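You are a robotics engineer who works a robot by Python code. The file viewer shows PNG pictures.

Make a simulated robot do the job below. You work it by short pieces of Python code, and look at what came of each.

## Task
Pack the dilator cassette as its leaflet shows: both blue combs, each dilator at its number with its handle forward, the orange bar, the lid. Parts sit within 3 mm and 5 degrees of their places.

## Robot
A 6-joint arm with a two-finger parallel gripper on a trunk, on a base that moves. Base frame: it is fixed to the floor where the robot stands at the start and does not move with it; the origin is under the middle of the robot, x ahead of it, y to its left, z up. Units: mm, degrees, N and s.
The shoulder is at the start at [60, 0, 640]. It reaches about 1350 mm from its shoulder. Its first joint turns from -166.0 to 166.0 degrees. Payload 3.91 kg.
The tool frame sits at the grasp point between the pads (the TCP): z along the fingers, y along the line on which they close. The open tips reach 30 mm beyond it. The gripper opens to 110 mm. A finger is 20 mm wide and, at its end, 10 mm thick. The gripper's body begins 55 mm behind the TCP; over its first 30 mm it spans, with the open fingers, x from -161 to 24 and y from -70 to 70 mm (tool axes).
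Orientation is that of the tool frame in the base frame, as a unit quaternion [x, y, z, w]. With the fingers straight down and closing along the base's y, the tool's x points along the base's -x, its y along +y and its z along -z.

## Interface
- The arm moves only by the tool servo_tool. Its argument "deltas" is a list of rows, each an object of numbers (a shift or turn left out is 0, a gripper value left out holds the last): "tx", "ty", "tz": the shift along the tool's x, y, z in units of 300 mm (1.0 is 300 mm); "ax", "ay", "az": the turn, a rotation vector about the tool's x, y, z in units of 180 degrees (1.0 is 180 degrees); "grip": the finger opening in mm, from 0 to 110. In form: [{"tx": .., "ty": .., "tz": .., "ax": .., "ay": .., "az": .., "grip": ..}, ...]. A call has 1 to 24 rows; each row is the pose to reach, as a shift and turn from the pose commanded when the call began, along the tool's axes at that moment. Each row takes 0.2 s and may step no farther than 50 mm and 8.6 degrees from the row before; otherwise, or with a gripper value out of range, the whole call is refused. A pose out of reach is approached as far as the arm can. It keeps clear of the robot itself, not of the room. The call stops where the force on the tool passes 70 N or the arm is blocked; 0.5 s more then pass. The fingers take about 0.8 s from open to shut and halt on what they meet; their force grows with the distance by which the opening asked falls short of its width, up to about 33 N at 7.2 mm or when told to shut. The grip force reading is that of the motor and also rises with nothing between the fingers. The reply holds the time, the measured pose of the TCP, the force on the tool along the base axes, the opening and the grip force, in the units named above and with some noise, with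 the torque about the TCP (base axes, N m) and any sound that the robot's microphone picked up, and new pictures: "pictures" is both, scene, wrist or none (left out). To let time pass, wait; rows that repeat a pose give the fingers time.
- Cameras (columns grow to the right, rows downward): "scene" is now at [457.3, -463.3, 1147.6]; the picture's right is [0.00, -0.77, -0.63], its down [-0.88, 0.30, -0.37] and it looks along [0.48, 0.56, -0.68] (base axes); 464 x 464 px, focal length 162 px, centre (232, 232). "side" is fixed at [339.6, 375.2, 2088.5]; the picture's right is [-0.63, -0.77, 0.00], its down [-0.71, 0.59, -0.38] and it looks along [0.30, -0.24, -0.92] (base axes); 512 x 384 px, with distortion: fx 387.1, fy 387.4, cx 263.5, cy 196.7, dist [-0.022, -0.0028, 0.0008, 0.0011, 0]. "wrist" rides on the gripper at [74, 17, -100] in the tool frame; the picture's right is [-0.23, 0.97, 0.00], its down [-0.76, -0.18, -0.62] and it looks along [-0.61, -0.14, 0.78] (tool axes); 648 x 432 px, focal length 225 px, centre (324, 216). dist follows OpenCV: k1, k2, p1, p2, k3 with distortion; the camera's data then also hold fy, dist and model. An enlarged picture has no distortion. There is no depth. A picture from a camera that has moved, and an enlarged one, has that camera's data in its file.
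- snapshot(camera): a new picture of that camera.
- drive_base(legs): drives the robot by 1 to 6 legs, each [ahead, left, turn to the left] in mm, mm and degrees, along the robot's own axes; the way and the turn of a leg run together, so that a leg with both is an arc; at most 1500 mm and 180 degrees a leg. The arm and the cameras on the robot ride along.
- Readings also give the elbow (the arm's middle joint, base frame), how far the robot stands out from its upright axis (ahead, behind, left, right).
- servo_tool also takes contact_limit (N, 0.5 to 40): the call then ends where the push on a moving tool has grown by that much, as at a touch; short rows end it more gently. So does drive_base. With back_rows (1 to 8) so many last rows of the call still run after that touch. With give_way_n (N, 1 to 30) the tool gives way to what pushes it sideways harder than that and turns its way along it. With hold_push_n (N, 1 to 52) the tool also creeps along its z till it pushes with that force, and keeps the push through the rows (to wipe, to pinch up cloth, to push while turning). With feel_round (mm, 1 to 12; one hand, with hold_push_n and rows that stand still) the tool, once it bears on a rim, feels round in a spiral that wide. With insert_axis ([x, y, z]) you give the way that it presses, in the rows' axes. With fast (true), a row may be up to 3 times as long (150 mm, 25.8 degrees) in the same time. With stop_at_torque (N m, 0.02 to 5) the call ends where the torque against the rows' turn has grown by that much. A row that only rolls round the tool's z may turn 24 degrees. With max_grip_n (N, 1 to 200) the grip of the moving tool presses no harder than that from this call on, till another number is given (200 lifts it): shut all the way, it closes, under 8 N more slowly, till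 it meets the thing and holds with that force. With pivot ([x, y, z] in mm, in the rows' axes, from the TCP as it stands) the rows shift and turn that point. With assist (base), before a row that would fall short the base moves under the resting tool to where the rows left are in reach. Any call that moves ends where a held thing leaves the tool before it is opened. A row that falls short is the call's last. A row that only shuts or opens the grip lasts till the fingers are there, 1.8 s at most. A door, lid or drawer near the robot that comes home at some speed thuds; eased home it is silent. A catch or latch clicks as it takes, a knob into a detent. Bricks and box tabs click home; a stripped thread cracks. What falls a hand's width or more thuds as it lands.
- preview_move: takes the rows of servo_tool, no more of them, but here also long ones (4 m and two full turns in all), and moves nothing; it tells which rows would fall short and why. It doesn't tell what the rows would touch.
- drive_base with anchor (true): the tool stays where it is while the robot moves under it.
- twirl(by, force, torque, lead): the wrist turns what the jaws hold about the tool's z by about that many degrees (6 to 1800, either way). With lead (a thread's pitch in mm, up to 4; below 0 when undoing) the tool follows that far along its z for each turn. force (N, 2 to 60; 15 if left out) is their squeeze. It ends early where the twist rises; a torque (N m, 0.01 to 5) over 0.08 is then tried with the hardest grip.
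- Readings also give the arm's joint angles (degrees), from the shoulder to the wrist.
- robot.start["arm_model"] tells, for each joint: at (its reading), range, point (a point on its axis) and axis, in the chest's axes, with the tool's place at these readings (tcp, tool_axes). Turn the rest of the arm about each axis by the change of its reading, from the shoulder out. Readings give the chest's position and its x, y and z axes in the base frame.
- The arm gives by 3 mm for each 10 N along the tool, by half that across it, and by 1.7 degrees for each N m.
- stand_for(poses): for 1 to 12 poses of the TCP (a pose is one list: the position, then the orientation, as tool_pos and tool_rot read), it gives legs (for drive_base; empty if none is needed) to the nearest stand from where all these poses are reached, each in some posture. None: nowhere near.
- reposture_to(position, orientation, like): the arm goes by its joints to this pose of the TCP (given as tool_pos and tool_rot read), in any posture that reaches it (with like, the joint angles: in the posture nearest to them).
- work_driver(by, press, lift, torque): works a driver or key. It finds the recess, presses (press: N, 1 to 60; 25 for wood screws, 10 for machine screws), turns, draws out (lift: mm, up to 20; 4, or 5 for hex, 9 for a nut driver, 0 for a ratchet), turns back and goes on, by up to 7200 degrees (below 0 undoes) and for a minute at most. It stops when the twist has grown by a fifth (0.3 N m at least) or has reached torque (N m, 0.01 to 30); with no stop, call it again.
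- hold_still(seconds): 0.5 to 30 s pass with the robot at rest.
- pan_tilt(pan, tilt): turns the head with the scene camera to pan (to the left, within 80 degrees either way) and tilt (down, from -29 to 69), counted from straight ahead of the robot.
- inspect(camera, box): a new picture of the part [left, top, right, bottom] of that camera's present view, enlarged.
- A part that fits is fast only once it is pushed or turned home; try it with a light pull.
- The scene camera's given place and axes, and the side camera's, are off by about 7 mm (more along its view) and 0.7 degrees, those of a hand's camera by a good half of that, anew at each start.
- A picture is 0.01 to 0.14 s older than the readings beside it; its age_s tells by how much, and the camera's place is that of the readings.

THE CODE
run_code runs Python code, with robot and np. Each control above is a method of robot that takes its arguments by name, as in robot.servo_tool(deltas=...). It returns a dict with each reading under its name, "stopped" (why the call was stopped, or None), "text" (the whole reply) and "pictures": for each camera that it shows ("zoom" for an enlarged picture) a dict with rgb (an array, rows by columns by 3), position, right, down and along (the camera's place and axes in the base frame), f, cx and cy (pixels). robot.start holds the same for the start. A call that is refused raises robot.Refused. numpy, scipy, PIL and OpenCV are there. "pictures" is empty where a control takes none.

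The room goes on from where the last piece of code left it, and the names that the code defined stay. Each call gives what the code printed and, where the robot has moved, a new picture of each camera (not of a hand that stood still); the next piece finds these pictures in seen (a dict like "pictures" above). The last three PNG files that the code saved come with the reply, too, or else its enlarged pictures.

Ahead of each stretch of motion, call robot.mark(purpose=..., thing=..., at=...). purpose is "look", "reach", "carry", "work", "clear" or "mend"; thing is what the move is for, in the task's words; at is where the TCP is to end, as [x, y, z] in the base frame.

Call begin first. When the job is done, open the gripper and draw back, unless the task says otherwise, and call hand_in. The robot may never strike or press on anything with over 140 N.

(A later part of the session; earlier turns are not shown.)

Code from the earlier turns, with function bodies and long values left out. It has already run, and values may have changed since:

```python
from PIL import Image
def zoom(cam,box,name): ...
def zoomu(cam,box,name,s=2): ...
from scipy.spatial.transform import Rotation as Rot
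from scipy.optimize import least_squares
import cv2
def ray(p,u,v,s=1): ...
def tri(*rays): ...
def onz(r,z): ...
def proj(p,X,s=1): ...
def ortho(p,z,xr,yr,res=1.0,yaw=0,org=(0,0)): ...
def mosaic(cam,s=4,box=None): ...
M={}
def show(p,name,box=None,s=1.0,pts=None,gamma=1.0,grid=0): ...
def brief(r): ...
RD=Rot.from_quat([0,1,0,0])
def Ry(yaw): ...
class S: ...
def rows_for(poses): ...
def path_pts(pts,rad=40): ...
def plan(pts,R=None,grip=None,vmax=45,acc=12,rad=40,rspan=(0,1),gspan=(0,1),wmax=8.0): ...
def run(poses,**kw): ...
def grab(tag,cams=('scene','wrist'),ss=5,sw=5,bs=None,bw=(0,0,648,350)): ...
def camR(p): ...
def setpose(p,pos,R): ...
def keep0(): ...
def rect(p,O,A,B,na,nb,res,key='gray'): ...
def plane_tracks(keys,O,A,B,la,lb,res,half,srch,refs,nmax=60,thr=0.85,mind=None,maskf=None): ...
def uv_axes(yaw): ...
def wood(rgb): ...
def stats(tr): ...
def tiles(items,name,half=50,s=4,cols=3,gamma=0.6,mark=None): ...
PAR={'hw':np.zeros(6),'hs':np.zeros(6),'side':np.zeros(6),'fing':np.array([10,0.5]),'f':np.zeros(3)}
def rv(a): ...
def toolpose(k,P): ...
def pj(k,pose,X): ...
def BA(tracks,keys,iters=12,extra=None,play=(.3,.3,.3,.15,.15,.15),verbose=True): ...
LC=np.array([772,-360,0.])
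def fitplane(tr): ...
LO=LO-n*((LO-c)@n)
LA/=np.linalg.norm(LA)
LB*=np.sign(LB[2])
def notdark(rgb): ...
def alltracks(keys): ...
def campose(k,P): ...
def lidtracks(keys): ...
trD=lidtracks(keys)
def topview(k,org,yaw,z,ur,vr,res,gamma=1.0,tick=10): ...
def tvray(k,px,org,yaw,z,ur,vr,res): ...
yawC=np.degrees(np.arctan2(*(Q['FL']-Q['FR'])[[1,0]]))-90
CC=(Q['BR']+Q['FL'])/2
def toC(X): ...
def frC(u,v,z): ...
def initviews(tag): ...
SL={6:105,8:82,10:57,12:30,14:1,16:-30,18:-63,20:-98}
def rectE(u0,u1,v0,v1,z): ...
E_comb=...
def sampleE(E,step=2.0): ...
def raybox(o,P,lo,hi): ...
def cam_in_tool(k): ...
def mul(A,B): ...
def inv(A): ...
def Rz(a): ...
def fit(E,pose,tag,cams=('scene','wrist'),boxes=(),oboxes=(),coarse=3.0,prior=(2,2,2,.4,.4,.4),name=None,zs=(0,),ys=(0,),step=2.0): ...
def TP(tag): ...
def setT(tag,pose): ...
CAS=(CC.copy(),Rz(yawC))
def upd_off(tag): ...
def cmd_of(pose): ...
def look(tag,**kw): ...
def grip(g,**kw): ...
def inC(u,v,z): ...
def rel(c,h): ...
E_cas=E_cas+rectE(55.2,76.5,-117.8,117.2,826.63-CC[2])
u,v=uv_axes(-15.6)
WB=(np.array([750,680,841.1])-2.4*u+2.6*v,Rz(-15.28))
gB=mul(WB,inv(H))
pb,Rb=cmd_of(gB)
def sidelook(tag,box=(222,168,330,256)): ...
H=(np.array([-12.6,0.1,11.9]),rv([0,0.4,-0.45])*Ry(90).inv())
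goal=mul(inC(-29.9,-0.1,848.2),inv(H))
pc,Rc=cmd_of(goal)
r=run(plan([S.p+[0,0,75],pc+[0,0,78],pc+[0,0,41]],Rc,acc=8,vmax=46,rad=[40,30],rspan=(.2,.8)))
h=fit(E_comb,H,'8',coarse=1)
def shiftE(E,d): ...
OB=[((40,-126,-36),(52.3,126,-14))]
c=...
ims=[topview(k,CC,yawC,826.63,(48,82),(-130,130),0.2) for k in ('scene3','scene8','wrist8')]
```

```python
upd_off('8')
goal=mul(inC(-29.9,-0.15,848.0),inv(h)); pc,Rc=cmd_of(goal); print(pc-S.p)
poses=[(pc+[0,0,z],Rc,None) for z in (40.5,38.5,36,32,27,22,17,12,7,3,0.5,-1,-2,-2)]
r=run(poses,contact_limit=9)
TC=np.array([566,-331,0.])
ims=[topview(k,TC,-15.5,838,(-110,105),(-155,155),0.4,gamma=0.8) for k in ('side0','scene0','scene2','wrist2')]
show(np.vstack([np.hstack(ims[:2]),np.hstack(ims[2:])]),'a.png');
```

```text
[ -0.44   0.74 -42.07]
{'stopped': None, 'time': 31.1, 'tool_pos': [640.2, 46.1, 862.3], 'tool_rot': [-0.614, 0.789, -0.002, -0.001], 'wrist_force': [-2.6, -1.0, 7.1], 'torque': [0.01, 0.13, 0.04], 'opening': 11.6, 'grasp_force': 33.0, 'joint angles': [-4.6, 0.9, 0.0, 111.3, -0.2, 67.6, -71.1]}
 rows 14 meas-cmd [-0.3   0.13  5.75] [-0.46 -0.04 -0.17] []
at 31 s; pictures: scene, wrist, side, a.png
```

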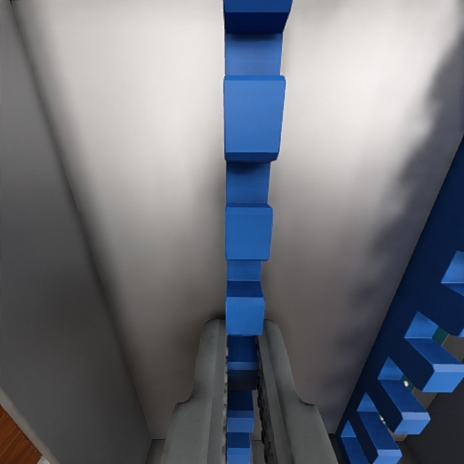

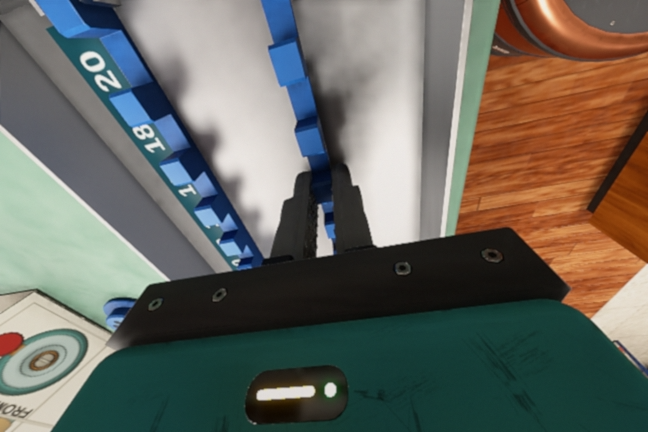

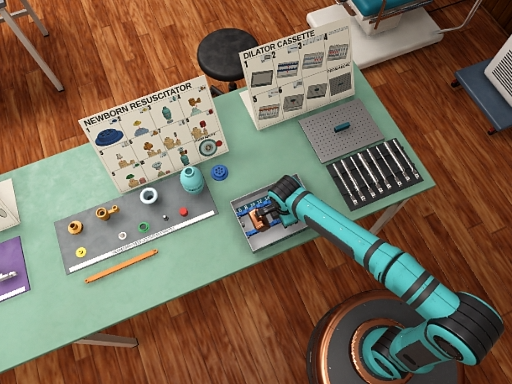

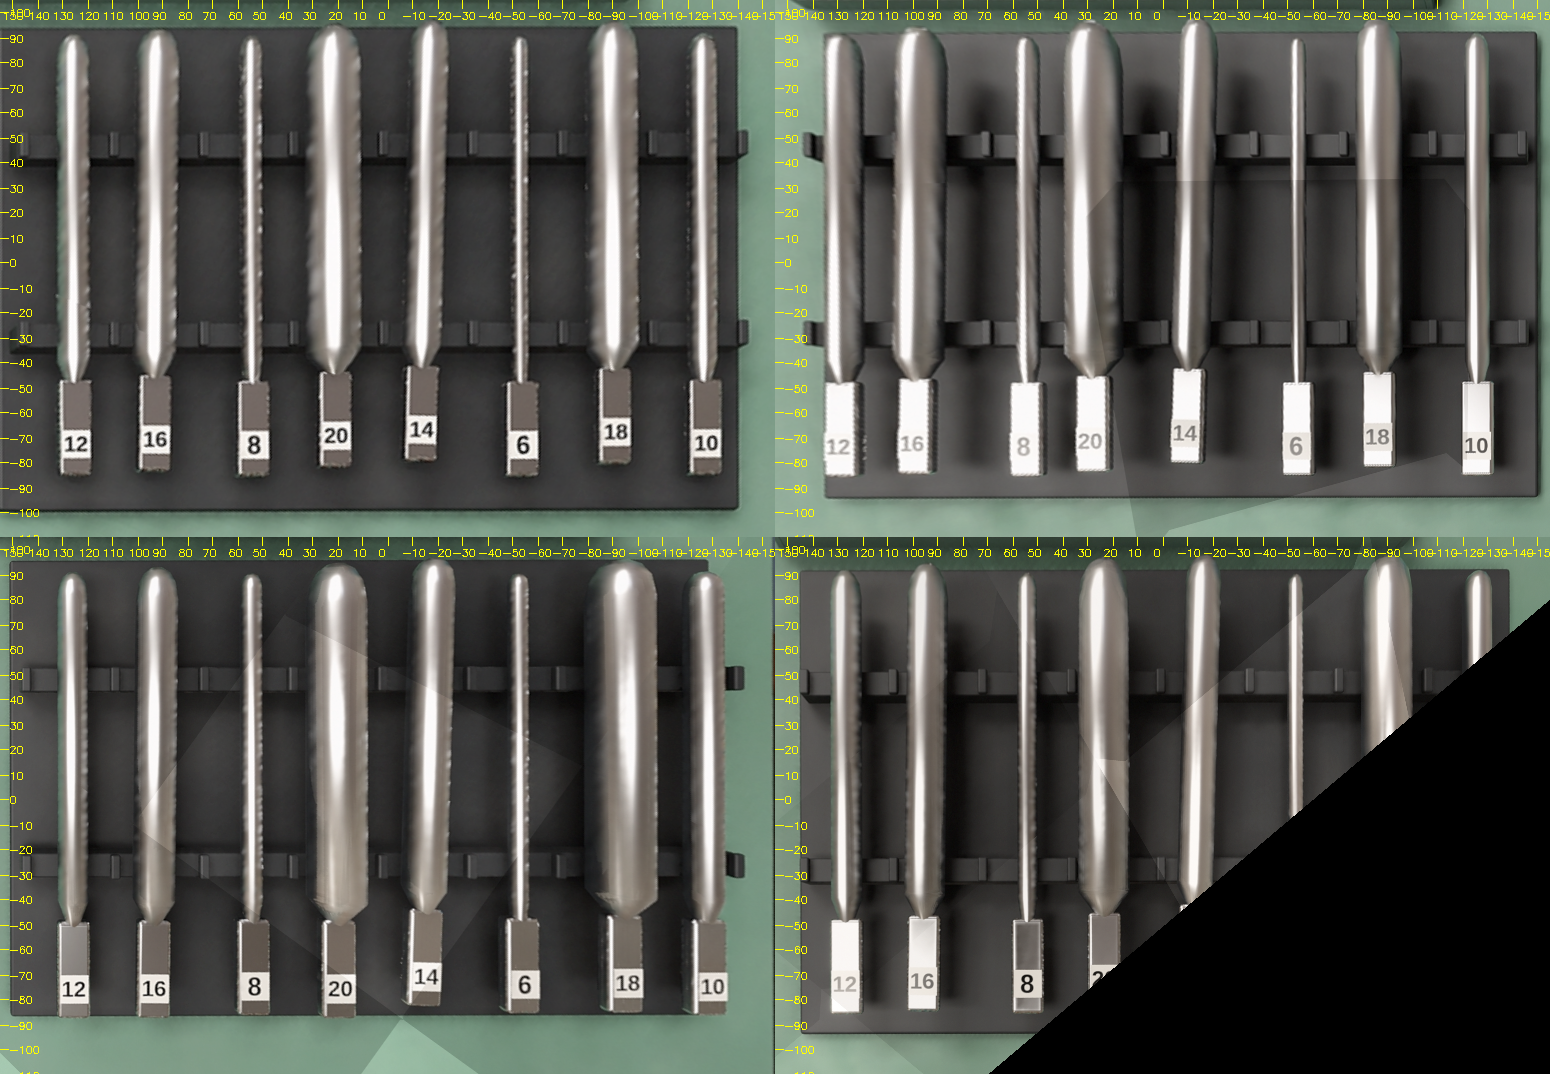

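```python
look('9',ss=3,sw=3)
E_cA=shiftE(E_comb,(46.4,0.7,848.0-CC[2]))
o=fit(E_comb,mul(inv(TP('8')),inC(46.4,0.7,848)),'8',boxes=[((-140,-7,11),(115,7,36))],coarse=1); rel(mul(inv(TP('8')),CAS),o)
c=fit(E_cas+E_cA,mul(inv(TP('9')),CAS),'9',boxes=[((-140,-7,11),(115,7,36))],zs=(-2,-1,0,1),ys=(-.3,0,.3),coarse=2)
setT('9',mul(CAS,inv(c))); rel(c,fit(E_comb,h,'9',coarse=1))
ims=[np.vstack([topview(k,TC,-15.5,843,(70,102),(-30,40),0.18,gamma=0.7),topview(k,TC,-15.5,845,(-90,-25),(-30,40),0.18,gamma=0.7)]) for k in ('side0','scene0','scene2','wrist2')]
show(np.hstack(ims),'a.png')
lf=rect(M['scene0'],LO+297*LB,LA,-LB,4200,2970,0.1,'rgb')[0]; lf2=rect(M['side0'],LO+297*LB,LA,-LB,4200,2970,0.1,'rgb')[0]
show(lf,'b.png',[3100,600,4200,1500],1.2,gamma=0.8);
```

```text
scene in tool [-74.93   0.19 -28.  ]
wrist in tool [ 74.22  17.93 -99.84]
T 9 true-read [-0.39 -0.58 -2.    0.23 -0.01 -0.01] true-cmd [-0.68 -0.45  3.75] [-0.23 -0.05 -0.18] wcam [ 1.55  1.06 -1.92]
  fit dx [-0.13 -0.49  0.15 -0.08 -0.11 -0.13] inl 274/314 rms mm 0.13 sd [0.02 0.02 0.02 0.02 0.11 0.02]
in cassette [ 46.27   0.21 848.15] [-0.08 -0.11 -0.13]
  fit dx [ 0.72 -1.03 -0.04  0.13 -0.01 -0.01] inl 316/454 rms mm 0.22 sd [0.04 0.04 0.02 0.03 0.01 0.03]
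T 9 true-read [-0.84  0.58 -1.93  0.11  0.03 -0.01] true-cmd [-1.13  0.72  3.83] [-0.36 -0.01 -0.17] wcam [ 1.18  2.44 -1.68]
  fit dx [ 0.04 -0.07  0.03  0.14  0.07 -0.04] inl 158/179 rms mm 0.12 sd [0.02 0.03 0.03 0.03 0.27 0.02]
in cassette [-30.33   1.39 848.02] [-0.22  0.03 -0.02]
at 31 s; pictures: a.png, b.png
```

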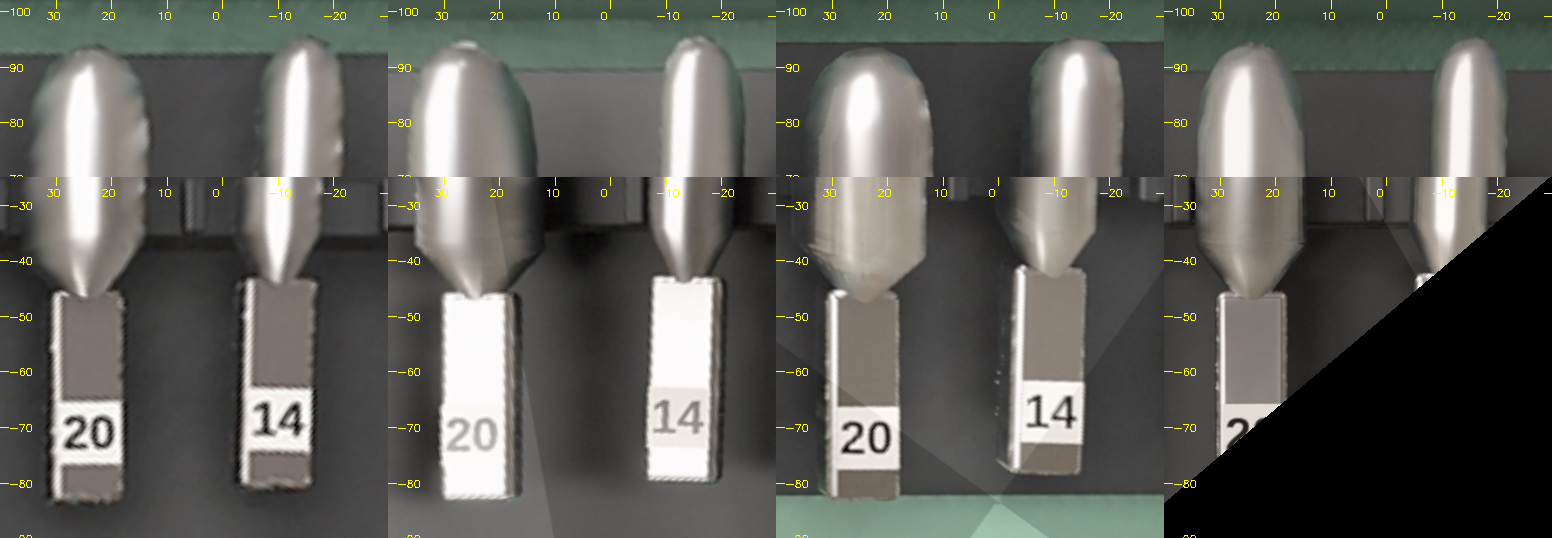

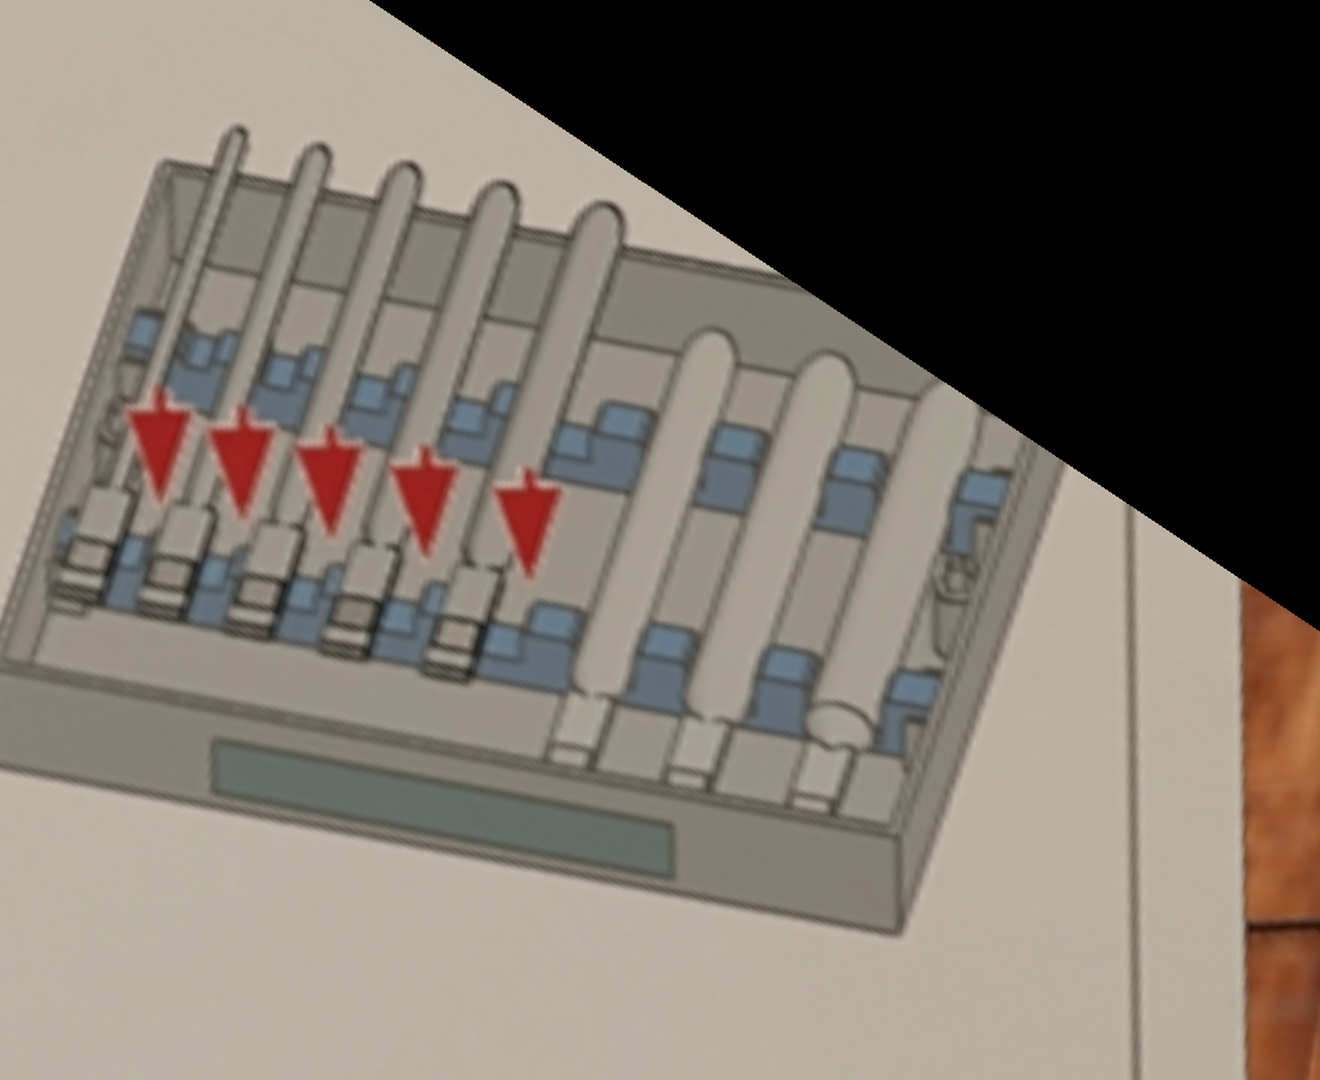

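```python
def toolview(k,O,A,B,na,nb,res):
    tp,tR=toolpose(k,PAR); return rect(M[k],tp+tR.apply(O),tR.apply(A),tR.apply(B),na,nb,res,'rgb')[0]
ims=[]
for k,x in (('scene3',-9),('wrist3',9)):
    im=(255*(toolview(k,[x,15,-40],[0,1,0],[0,0,1],350,750,0.1)/255.)**.6).astype(np.uint8)
    for y in (20,30,35,40): cv2.line(im,((y-15)*10,0),((y-15)*10,750),(255,255,0),1)
    for z in range(-30,31,10): cv2.line(im,(0,(z+40)*10),(350,(z+40)*10),(255,255,0),1); cv2.putText(im,str(z),(2,(z+40)*10-2),0,.4,(255,0,0))
    ims.append(im)
show(np.hstack(ims),'a.png')
def E_dil(d,co,ht=3.0,parts='bhl'):
    r=d/2; E=[]; D=np.hypot(co[1],co[2]); a0=np.arctan2(co[2],co[1]); da=np.arccos(r/D)
    if 'b' in parts:
        for a in (a0+da,a0-da): E.append(((-40,r*np.cos(a),r*np.sin(a)),(68,r*np.cos(a),r*np.sin(a))))
    if 'h' in parts:
        zl=ht if co[1]<6 else -ht; zr=ht if co[1]>-6 else -ht
        E+=[((-87,6,zl*.8),(-53,6,zl*.8)),((-87,-6,zr*.8),(-53,-6,zr*.8)),((-88,-5,.8*(ht if co[0]>-88 else -ht)),(-88,5,.8*(ht if co[0]>-88 else -ht)))]
        z=.8*(ht if co[0]<-52 else -ht)
        E+=[((-52,3.3,z),(-52,5.5,z)),((-52,-3.3,z),(-52,-5.5,z))]
    if 'l' in parts: E+=[((-82.5,-5,ht),(-82.5,5,ht)),((-71.5,-5,ht),(-71.5,5,ht))]
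    return E
# label centres and tips, read off the top views
A_=(TC,-15.5,838,(-110,105),(-155,155),0.4)
lab={12:(76,444),16:(155,439),8:(254,445),20:(336,435),14:(422,430),6:(523,445),18:(616,432),10:(706,443)}
tips={12:(73,80),16:(158,80),8:(251,80),20:(336,80),14:(431,80),6:(521,80),18:(613,80),10:(703,80)}
DIL={}
u,v=uv_axes(-15.5)
for d in lab:
    X=onz(tvray('side0',lab[d],*A_),835+d/2)
    rs=[ray(M['side0'],*proj(M['side0'],X))]
    def hp(k,n): 
        a=rect(M[k],X+n*.15*(u+v),-v,-u,2*n+1,2*n+1,.15)[0].astype(np.float32); return cv2.GaussianBlur(a,(0,0),2)
    for k in ('scene0','scene1','scene2','wrist0','wrist2'):
        C=cv2.matchTemplate(hp(k,52),hp('side0',32),cv2.TM_CCOEFF_NORMED); _,mv,_,(i,j)=cv2.minMaxLoc(C)
        if mv>.8: rs.append(ray(M[k],*proj(M[k],X-v*(i-20)*.15-u*(j-20)*.15)))
    X,e=tri(*rs); T_=onz(tvray('side0',tips[d],*A_),832+d/2); yw=np.degrees(np.arctan2(*(T_-X)[[1,0]]))
    print(d,X,X[2]-d/2,e,yw)
    DIL[d]=(np.r_[(X+77*uv_axes(yw)[0])[:2],832+d/2],Rz(yw))
ims=[]
for d in (20,6):
  for k in ('side0','scene0','scene1','scene2','wrist0','wrist2'):
    yw=DIL[d][1].as_euler('zyx',degrees=True)[0]
    im=topview(k,DIL[d][0],yw,DIL[d][0][2],(-94,94),(-14,14),0.22,gamma=0.7,tick=1000)
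    for a in (-88,-52,88): cv2.line(im,(0,int(round((94-a)/.22))),(30,int(round((94-a)/.22))),(255,0,0),1)
    for a in (-d/2,d/2,0): 
        for y in (150,350,550): cv2.line(im,(int(round((14-a)/.22)),y),(int(round((14-a)/.22)),y+20),(255,0,0),1)
    ims.append(im)
show(np.hstack(ims),'b.png');
```

```text
12 [ 528.68 -189.8   841.99] 835.9910035884702 [0.1, 0.0, 0.1, 0.1, 0.1] -15.614013797455529
16 [ 521.82 -219.66  844.05] 836.047728472985 [0.1, 0.1, 0.1, 0.0, 0.1] -16.62944918057353
8 [ 509.57 -258.94  840.3 ] 836.2954313055061 [0.1, 0.2, 0.2, 0.0, 0.1] -15.75286687074227
20 [ 503.94 -288.43  846.07] 836.073188754089 [0.0, 0.2, 0.2, 0.1] -16.277800283126357
14 [ 497.06 -323.53  843.24] 836.2361857841836 [0.0, 0.2, 0.2, 0.1] -17.803584028342765
6 [ 480.99 -362.98  839.28] 836.2815599541617 [0.0, 0.2, 0.1, 0.1] -16.06866147490341
18 [ 475.39 -396.55  845.18] 836.1757769409346 [0.1, 0.2, 0.2, 0.1, 0.1] -15.956466340613181
10 [ 462.   -432.42  841.2 ] 836.1996610027655 [0.1, 0.2, 0.2, 0.1, 0.1] -15.993853312648278
at 31 s; pictures: a.png, b.png
```

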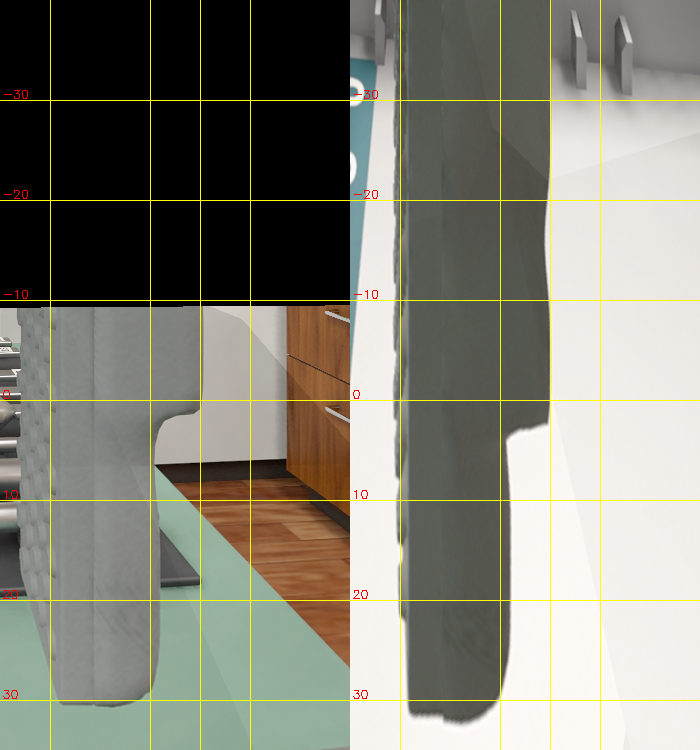

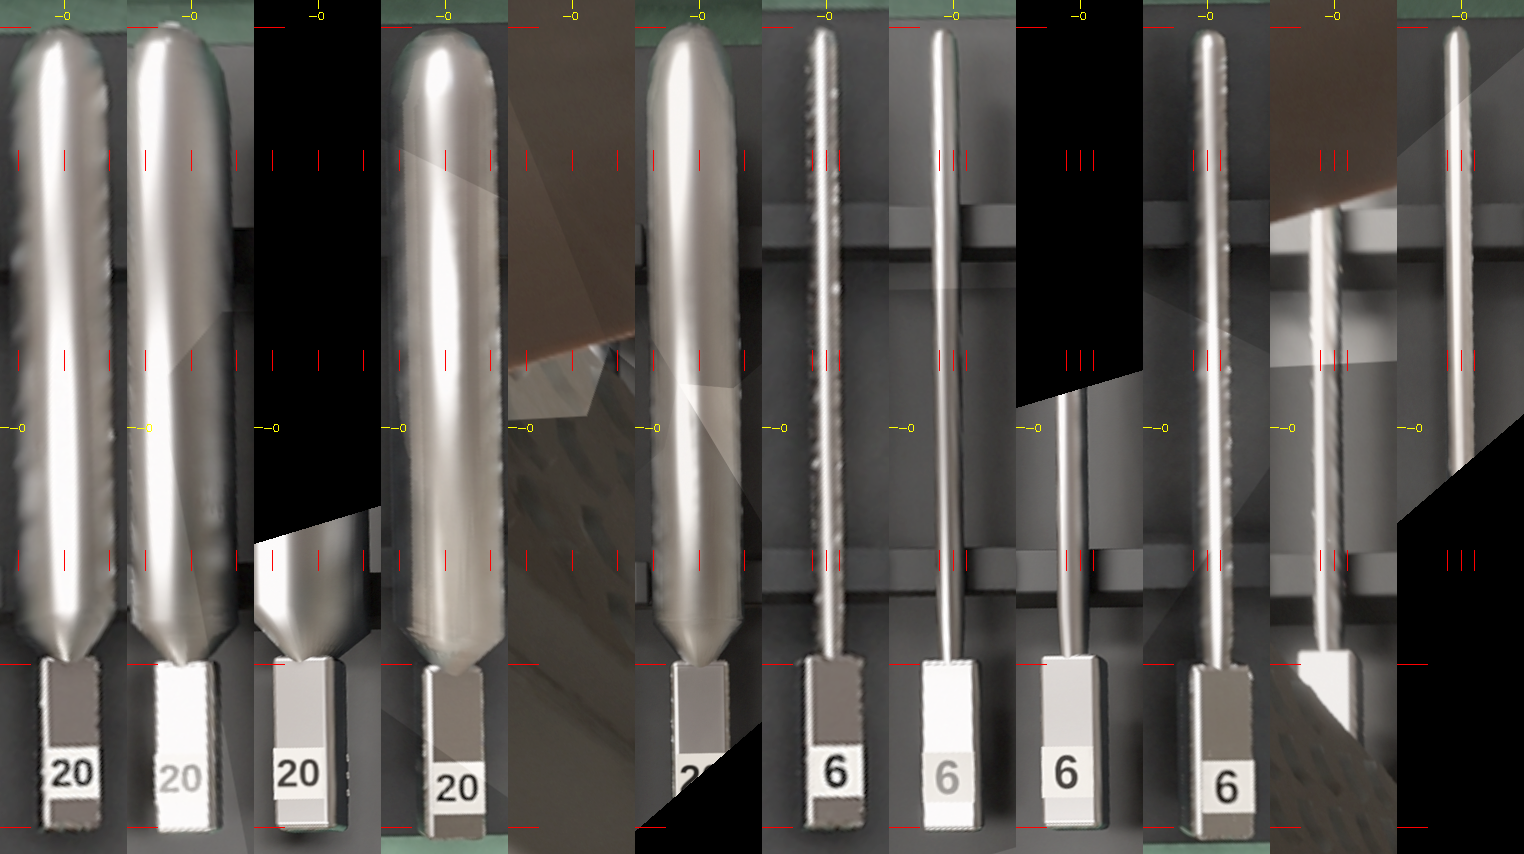

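```python
def fit(E,pose,tag,cams=('scene','wrist'),boxes=(),oboxes=(),coarse=3.0,prior=(2,2,2,.4,.4,.4),name=None,zs=(0,),ys=(0,),step=2.0,world=None,quiet=False):
    """pose: object in the tool frame of stop `tag` (or in the base frame, with world=[views])"""
    vs=[]
    for k in (world or [c+tag for c in cams]):
        m=M[k]; cp=campose(k,PAR) if world else cam_in_tool(k); co=pose[1].inv().apply(cp[0]-pose[0])
        P,T,I=sampleE(E(co) if callable(E) else E,step); X=pose[0]+pose[1].apply(P)
        ok=cp[1].inv().apply(X-cp[0])[:,2]>5; uv=pj(k,cp,X); h,w=m['rgb'].shape[:2]
        ok&=(uv[:,0]>15)&(uv[:,0]<w-15)&(uv[:,1]>15)&(uv[:,1]<h-15)
        if not k.startswith('side'):
            o=m['open']/2; Ti=inv(toolpose(k,PAR)) if world else (np.zeros(3),Rot.identity()); Xt=Ti[0]+Ti[1].apply(X); ct=Ti[0]+Ti[1].apply(cp[0])
            for lo,hi in [((-11,o-.3,-60),(11,o+11.5,30.5)),((-11,-o-11.5,-60),(11,-o+.3,30.5)),((-13,o,-60),(13,o+16,4)),((-13,-o-16,-60),(13,-o,4)),((-26,-72,-200),(26,72,-53))]+list(boxes): ok&=~raybox(ct,Xt,lo,hi)
        for lo,hi in oboxes: ok&=~raybox(co,P,lo,hi)
        if ok.sum(): vs.append((k,cp,P[ok],T[ok],cv2.GaussianBlur(m['rgb'],(0,0),1.0),I[ok]))
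    def ps(x): return mul(pose,(x[:3],rv(x[3:])))
    Rr=70; ss=np.arange(-Rr,Rr+.1,.5); prof=[]
    for v in vs:
        a=pj(v[0],v[1],pose[0]+pose[1].apply(v[2])); t=pj(v[0],v[1],pose[0]+pose[1].apply(v[2]+.1*v[3]))-a; t/=np.linalg.norm(t,axis=1)[:,None]; n=np.c_[-t[:,1],t[:,0]]; acc=0
        for dt in (-2,0,2):
            q=(a[:,None]+ss[None,:,None]*n[:,None]+dt*t[:,None]-.5).astype(np.float32)
            acc=acc+cv2.remap(v[4],q[...,0],q[...,1],cv2.INTER_CUBIC,borderMode=cv2.BORDER_REPLICATE).astype(np.float32)/3
        acc=16*np.sqrt(acc); g=np.zeros(acc.shape[:2]); g[:,2:-2]=np.linalg.norm(acc[:,4:]-acc[:,:-4],axis=2)/2
        prof.append((a,n,g,np.linalg.norm(pose[0]+pose[1].apply(v[2])-v[1][0],axis=1)/M[v[0]]['f']))
    def offs(x):
        po=ps(x); return [((pj(v[0],v[1],po[0]+po[1].apply(v[2]))-pr[0])*pr[1]).sum(1) for v,pr in zip(vs,prof)]
    G=np.vstack([p[2] for p in prof]); mm=np.concatenate([p[3] for p in prof]); N=len(G)
    J=np.stack([np.concatenate(offs(np.eye(6)[j]*.01))/.01 for j in range(6)],1)
    Gs=G/(G+6); best=(-1,None); gr=np.arange(-coarse,coarse+.01,.2)
    for dz in zs:
      for dyaw in ys:
        for dx in gr:
            o=(J[:,0]*dx+J[:,2]*dz+J[:,5]*dyaw)[:,None]+J[:,1:2]*gr[None]
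            sc=Gs[np.arange(N)[:,None],np.clip(np.round((o+Rr)*2).astype(int),0,len(ss)-1)].sum(0)-.15*(dx**2+gr**2+dz**2); j=sc.argmax()
            if sc[j]>best[0]: best=(sc[j],np.array([dx,gr[j],dz,0,0,dyaw]))
    x=best[1]; pk=np.zeros_like(G,bool); pk[:,1:-1]=(G[:,1:-1]>=G[:,:-2])&(G[:,1:-1]>G[:,2:])&(G[:,1:-1]>1.5)
    for it,sg in enumerate([.6,.5,.4,.3,.25,.2,.2,.2]):
        o=np.concatenate(offs(x)); spx=np.maximum(sg/mm,1.2)
        sc=pk*Gs*np.exp(-.5*((ss[None]-o[:,None])/(1.5*spx[:,None]))**2); j=np.clip(sc.argmax(1),1,len(ss)-2); ar=np.arange(N)
        den=G[ar,j-1]+G[ar,j+1]-2*G[ar,j]; tgt=ss[j]+.5*np.clip(.5*(G[ar,j-1]-G[ar,j+1])/np.where(np.abs(den)<1e-6,-1,den),-1,1)
        r=tgt-o; w=(sc[ar,j]>.02)*Gs[ar,j]/(1+(r/spx)**2)**2/np.maximum(.15/mm,.7)**2
        Hh=J.T@(w[:,None]*J)+np.diag(1/np.array(prior)**2); x=x+np.linalg.solve(Hh,J.T@(w*r)-x/np.array(prior)**2)
    inl=(np.abs(r)<1.5*spx)&(w>0)
    if not quiet: print('  fit dx',x,'inl %d/%d'%(inl.sum(),N),'rms %.2f'%np.sqrt(np.mean((r*mm)[inl]**2)),'sd',np.sqrt(np.diag(np.linalg.inv(Hh))))
    if name:
        po=ps(x); ims=[]
        for v in vs:
            uv=pj(v[0],v[1],po[0]+po[1].apply(v[2])); b=np.r_[uv.min(0)-40,uv.max(0)+40]; s=min(700/(b[2]-b[0]),750/(b[3]-b[1]))
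            ims.append(show(M[v[0]],None,b,s,uv))
        hh=max(c.shape[0] for c in ims); Image.fromarray(np.hstack([np.pad(c,((0,hh-c.shape[0]),(0,4),(0,0))) for c in ims])).save(name)
    return ps(x)
def yawof(R): return R.as_euler('ZYX',degrees=True)[0]
LAB={d:DIL[d][0][:2]-77*uv_axes(yawof(DIL[d][1]))[0][:2] for d in DIL}
for d in DIL:
    p0=(np.r_[DIL[d][0][:2],833.3+d/2],Rz(yawof(DIL[d][1])+.15))
    o=fit(lambda co:E_dil(d,co,2.6,'bh'),p0,None,world=['side0','scene0','scene1','scene2','wrist0','wrist2'],coarse=0.6,prior=(1,1,1,.01,.01,.5),ys=(-.2,0,.2))
    print(d,o[0],o[0][2]-d/2,yawof(o[1]),'label',o[1].inv().apply(np.r_[LAB[d],o[0][2]]-o[0])); DIL[d]=o
```

```text
fit dx [ 0.31  0.28  0.04 -0.    0.    0.12] inl 566/635 rms 0.31 sd [0.05 0.02 0.04 0.01 0.01 0.02]
12 [ 603.22 -210.33  839.34] 833.3437037709657 -15.348878577558771 label [-77.31   0.07  -0.  ]
  fit dx [ 0.26  0.51 -0.02  0.    0.    0.41] inl 516/617 rms 0.27 sd [0.05 0.01 0.04 0.01 0.01 0.02]
16 [ 596.   -241.28  841.28] 833.2752968511475 -16.068934707227914 label [-77.26   0.24  -0.  ]
  fit dx [ 0.53  0.32 -0.09  0.    0.    0.4 ] inl 466/646 rms 0.30 sd [0.05 0.02 0.04 0.01 0.01 0.02]
8 [ 584.28 -279.68  837.21] 833.2104570955081 -15.200054481080892 label [-77.53   0.42  -0.  ]
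  fit dx [-0.36  1.    0.02  0.    0.01  0.77] inl 518/632 rms 0.29 sd [0.06 0.01 0.03 0.01 0.01 0.02]
20 [ 577.78 -308.95  843.32] 833.3237360917066 -15.358620191133468 label [-76.64   0.23  -0.01]
  fit dx [-0.32  1.1   0.18 -0.    0.02  0.5 ] inl 588/623 rms 0.33 sd [0.07 0.01 0.03 0.01 0.01 0.02]
14 [ 570.4  -345.93  840.48] 833.484141964519 -17.15279528046736 label [-76.69  -0.22  -0.02]
  fit dx [-0.38  0.5  -0.06 -0.    0.01  0.28] inl 456/659 rms 0.33 sd [0.07 0.02 0.03 0.01 0.01 0.03]
6 [ 554.75 -383.71  836.24] 833.2425638672196 -15.63759051412783 label [-76.62   0.08  -0.02]
  fit dx [-0.45  0.78  0.22  0.    0.    0.54] inl 581/666 rms 0.26 sd [0.05 0.01 0.02 0.01 0.01 0.02]
18 [ 549.2  -416.84  842.52] 833.5242953715943 -15.270810035513524 label [-76.55   0.13  -0.  ]
  fit dx [ 0.51  0.55  0.12 -0.    0.    0.53] inl 575/666 rms 0.32 sd [0.06 0.01 0.03 0.01 0.01 0.02]
10 [ 536.66 -453.26  838.42] 833.4203987494388 -15.31879268100441 label [-77.51   0.37  -0.  ]
at 31 s; pictures: none, as the robot has not moved
```

```python
for d in DIL:
    p,R=DIL[d]; R=Rz(yawof(R)); a=R.inv().apply(np.r_[LAB[d],p[2]]-p)[0]; DIL[d]=(np.r_[(p+R.apply([a+77,0,0]))[:2],833.35+d/2],R)
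GU={d:12.0 for d in SL}; GU[20]=25.2; GU[6]=-8.8; GU[8]=0; GU[10]=4; GU[12]=8
def Hd(d): return (np.array([GU[d],0.15,25.0]),rv([0,0,-0.45])*RD.inv())
robot.mark(purpose='clear',thing='second blue comb',at=(pc+[0,0,50]).round(1).tolist())
r=run([(pc+[0,0,-.5],Rc,26),(pc+[0,0,-.5],Rc,26)])
S.off=np.array([-1.4,0.3,2.0]); S.roff=rv([-0.2,0,0.1])
d=20; g=mul(DIL[d],inv(Hd(d))); pg,Rg=cmd_of(g)
robot.mark(purpose='reach',thing='dilator 20',at=g[0].round(1).tolist())
if r['opening']>20:
    r=run(plan([S.p+[0,0,75],pg+[0,0,68],pg+[0,0,24]],Rg,acc=8,vmax=40,rad=[30,35],rspan=(.12,.9)))
    look('10')
    o=fit(lambda co:E_dil(d,co,2.6),mul(inv(TP('10')),DIL[d]),'10',name='a.png',zs=(-1,0,1),ys=(-.3,0,.3),coarse=2,prior=(2,2,2,.05,.2,.4)); print(o[0],(o[1]*RD).as_rotvec(degrees=True))
    setT('10',mul(DIL[d],inv(o)))
    sidelook('10'); show(topview('side10',CC,yawC,848,(-105,110),(-140,140),0.3),'c.png')
```

```text
{'stopped': None, 'time': 31.8, 'tool_pos': [640.1, 45.8, 860.0], 'tool_rot': [-0.615, 0.789, 0.002, 0.002], 'wrist_force': [-0.4, -0.5, 0.1], 'torque': [0.02, -0.02, 0.03], 'opening': 26.8, 'grasp_force': 0.0, 'joint angles': [-4.5, 0.8, 0.0, 111.5, 0.3, 67.4, -71.5]}
 rows 2 meas-cmd [-0.4  -0.17  1.95] [ 0.11 -0.03 -0.08] []
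{'stopped': None, 'time': 36.6, 'tool_pos': [602.6, -316.8, 890.9], 'tool_rot': [0.139, 0.99, 0.003, 0.001], 'wrist_force': [0.3, -0.9, 0.8], 'torque': [-0.03, 0.0, -0.03], 'opening': 26.8, 'grasp_force': 0.1, 'joint angles': [30.4, 4.4, 0.0, 104.1, 0.3, 71.3, -14.5]}
 rows 19 meas-cmd [-1.13 -0.44  0.55] [ 0.12 -0.16 -0.08] []
scene in tool [-75.44   0.56 -28.61]
wrist in tool [ 73.88  17.8  -98.28]
T 10 true-read [-0.13  0.37  0.73 -0.16  0.08  0.09] true-cmd [-1.27 -0.07  1.27] [-0.04 -0.08  0.01] wcam [ 1.64 -1.27  2.63]
  fit dx [ 2.43 -0.29  1.88  0.   -0.27  0.27] inl 249/275 rms 0.15 sd [0.17 0.01 0.09 0.05 0.07 0.02]
[23.02  0.02 46.38] [ 0.17 -0.24 -0.81]
T 10 true-read [-2.22  1.13 -1.27 -0.09  0.34 -0.18] true-cmd [-3.35  0.69 -0.72] [ 0.03  0.18 -0.26] wcam [ 0.18 -0.33  0.97]
at 37 s; pictures: scene, wrist, side, a.png, c.png
```

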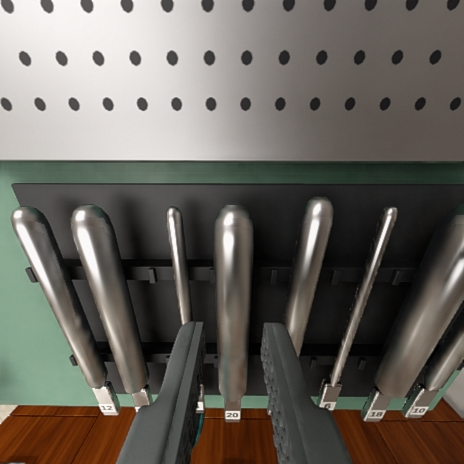

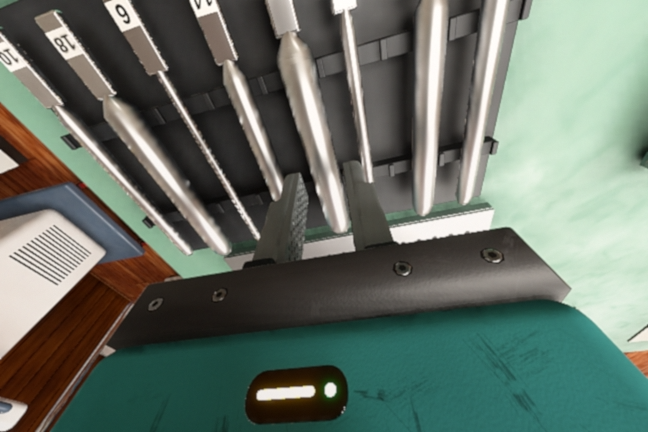

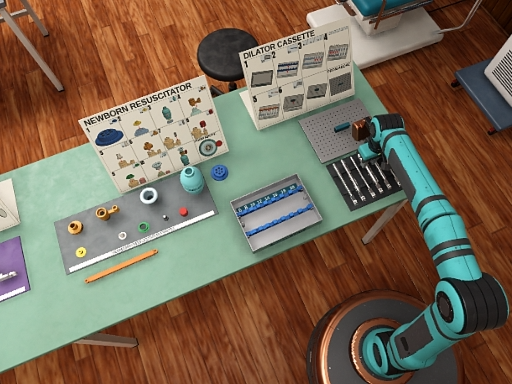

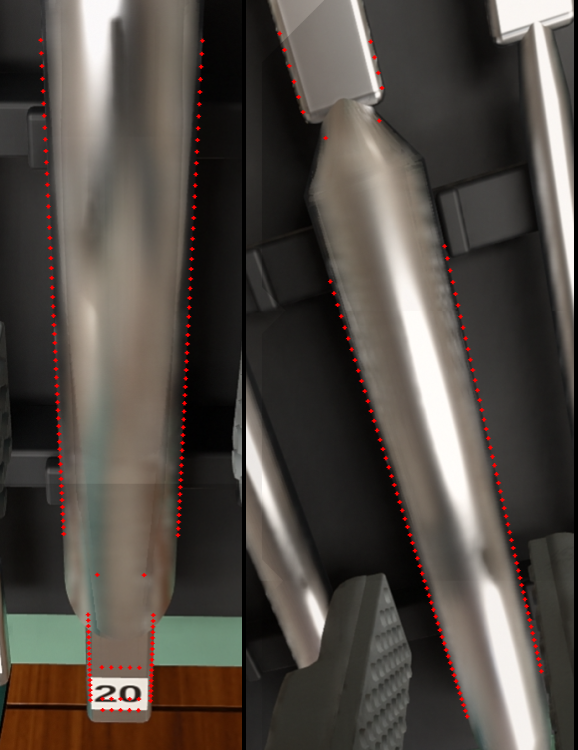

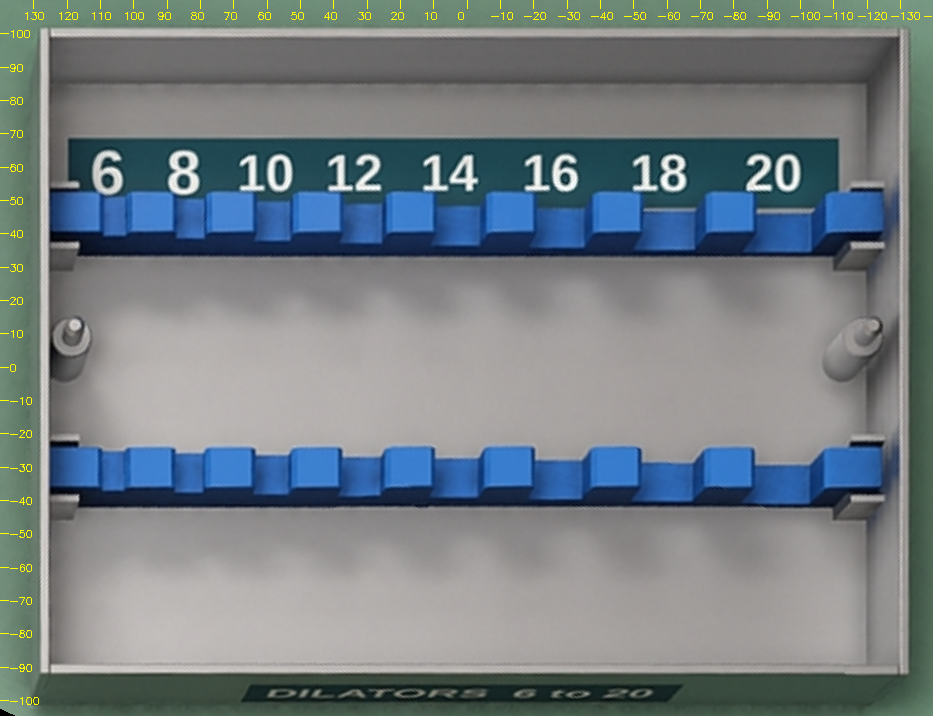

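```python
X=np.array([t['X'] for t in trD]); q=np.array([773.0,-359.7,-15.4,15.0,15.5])
def gridres(q,ij=None):
    u,v=uv_axes(q[2]); a=(X[:,:2]-q[:2])@u[:2]; b=(X[:,:2]-q[:2])@v[:2]
    return np.r_[a-np.round(a/q[4])*q[4],b-(np.floor(b/q[3])+.5)*q[3]]
u,v=uv_axes(-14.4); q[:2]=(LC+(120-185/.8*.5)*u+(150-239.5/.8*.5)*v)[:2]
sol=least_squares(gridres,q,loss='soft_l1',f_scale=.3); GQ=sol.x; print(GQ,np.abs(sol.fun).mean())
LID=(np.r_[GQ[:2],PAR['zD'][0]],Rz(GQ[2]))
def circE(c,r,n=6):
    E=[]
    for a in np.arange(n)*2*np.pi/n:
        e=np.array([np.cos(a),np.sin(a),0]);t=np.array([-e[1],e[0],0]); E.append((c+r*e-.05*t,c+r*e+.05*t))
    return E
def xfE(E,po): return [(po[0]+po[1].apply(np.array(a,float)),po[0]+po[1].apply(np.array(b,float))) for a,b in E]
im=rect(M['scene2'],LID[0]+LID[1].apply([-3*GQ[4]-4,5.5*GQ[3]-4,0]),*uv_axes(GQ[2]),161,161,.05)[0]; RH=np.sqrt((im<(int(im.min())+np.median(im))/2).sum()/np.pi)*.05; print(RH)
E_holes=sum([circE(np.array([i*GQ[4],(j+.5)*GQ[3],0]),RH,4) for i in range(-5,6) for j in range(-8,8) if not(abs(i)<=2 and abs(j+.5)<4)],[])
E_lidW=xfE([e for e in E_holes if e[0][0]<-20],LID)
LEFT=set(DIL)
def E_tray(co):
    E=list(E_lidW)
    for d in LEFT: E+=xfE(E_dil(d,DIL[d][1].inv().apply(co-DIL[d][0]),2.7),DIL[d])
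    return E
ID=(np.zeros(3),Rot.identity())
def loc_tray(tag,name=None,boxes=()):
    O=(TP(tag)[0]*[1,1,0]+[0,0,838],Rz(-15.4)); Oi=inv(O)
    o=fit(lambda co:xfE(E_tray(O[0]+O[1].apply(co)),Oi),mul(inv(TP(tag)),O),tag,name=name,zs=(-1.5,-.75,0,.75,1.5),ys=(-.25,0,.25),coarse=2,step=4,boxes=boxes)
    setT(tag,mul(O,inv(o)))
m=M['wrist10']; setT('10',(.5*(m['cp']+S.off)+.5*m['tp'],m['tR']))
loc_tray('10','a.png')
def inhand(o): print('in hand',o[0],(o[1]*RD).as_rotvec(degrees=True))
inhand(mul(inv(TP('10')),DIL[20]))
```

```text
[ 776.89 -361.36  -15.48   15.01   15.45] 0.12867968202853722
2.197987328797526
T 10 true-read [-0.13  0.37  0.73  0.    0.    0.  ] true-cmd [-1.27 -0.07  1.27] [ 0.12 -0.16 -0.08] wcam [ 1.56 -1.46  2.64]
  fit dx [-0.04 -0.12  1.74  0.08  0.08  0.09] inl 883/1069 rms 0.18 sd [0.02 0.01 0.01 0.01 0.01 0.01]
T 10 true-read [-0.12  0.56 -1.01 -0.1  -0.06 -0.09] true-cmd [-1.25  0.12 -0.46] [ 0.03 -0.22 -0.17] wcam [ 1.52 -0.99  0.77]
in hand [25.52 -0.06 46.47] [ 0.28  0.15 -0.72]
at 37 s; pictures: a.png
```

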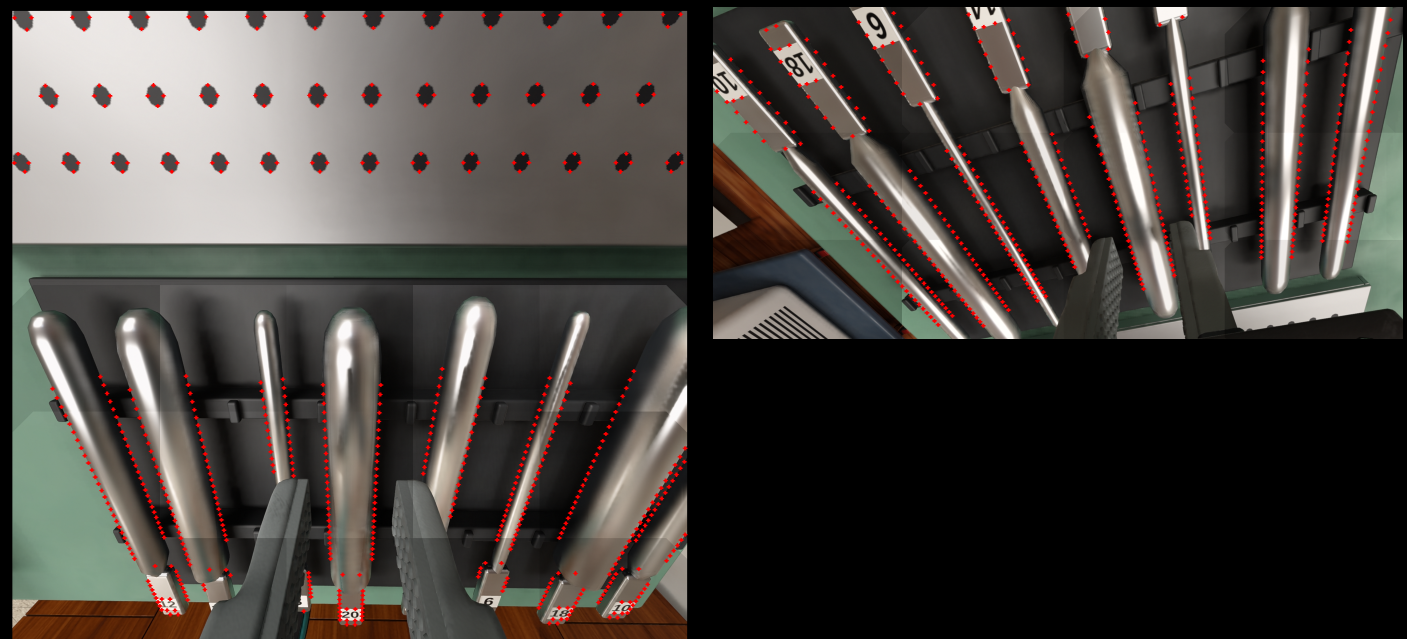

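```python
S.n=10
def newtag():
    S.n+=1
    for k in list(M):
        if k[5:].isdigit() and not k.startswith('side') and 3<int(k[5:])<S.n-6: M[k]['rgb']=M[k]['gray']=None
    return str(S.n)
def down_to(d):
    upd_off(str(S.n)); g=mul(DIL[d],inv(Hd(d))); pg,Rg=cmd_of(g)
    r=run(plan([pg],Rg,acc=4,vmax=12,rspan=(0,.6)))
    t=newtag(); look(t); loc_tray(t); o=mul(inv(TP(t)),DIL[d]); inhand(o)
    o2=fit(lambda co:E_dil(d,co,2.7,'b'),o,t,coarse=.6,prior=(.01,1,.5,.01,.1,.4)); inhand(o2); S.H=o2
down_to(20)
```

```text
{'stopped': None, 'time': 37.9, 'tool_pos': [603.9, -316.4, 869.8], 'tool_rot': [0.135, 0.991, -0.001, 0.0], 'wrist_force': [-0.3, -0.3, 0.5], 'torque': [0.0, -0.03, -0.01], 'opening': 26.8, 'grasp_force': 0.0, 'joint angles': [30.2, 4.8, 0.0, 105.7, -0.1, 69.2, -14.6]}
 rows 4 meas-cmd [ 0.32 -0.22  0.99] [-0.09 -0.21  0.13] []
scene in tool [-74.28   0.43 -29.58]
wrist in tool [  74.68   16.94 -101.45]
T 11 true-read [-0.78  0.17 -0.72  0.06 -0.01 -0.15] true-cmd [-0.47 -0.05  0.26] [-0.03 -0.21 -0.02] wcam [ 2.   -0.96 -1.96]
  fit dx [ 0.74 -0.35 -0.9   0.11  0.06 -0.11] inl 785/891 rms 0.16 sd [0.02 0.01 0.01 0.01 0.01 0.01]
T 11 true-read [-1.43  0.77  0.17 -0.07 -0.04 -0.03] true-cmd [-1.11  0.55  1.16] [-0.15 -0.25  0.09] wcam [ 1.23 -0.27 -1.18]
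in hand [25.25 -0.11 26.59] [-0.17  0.07 -0.19]
  fit dx [ 0.    0.12  0.17  0.   -0.04 -0.01] inl 200/216 rms 0.08 sd [0.01 0.01 0.07 0.01 0.08 0.02]
in hand [25.25  0.01 26.42] [-0.17  0.03 -0.18]
at 38 s; pictures: scene, wrist, side, 599_zoom.png, 600_zoom.png, 601_zoom.png
```

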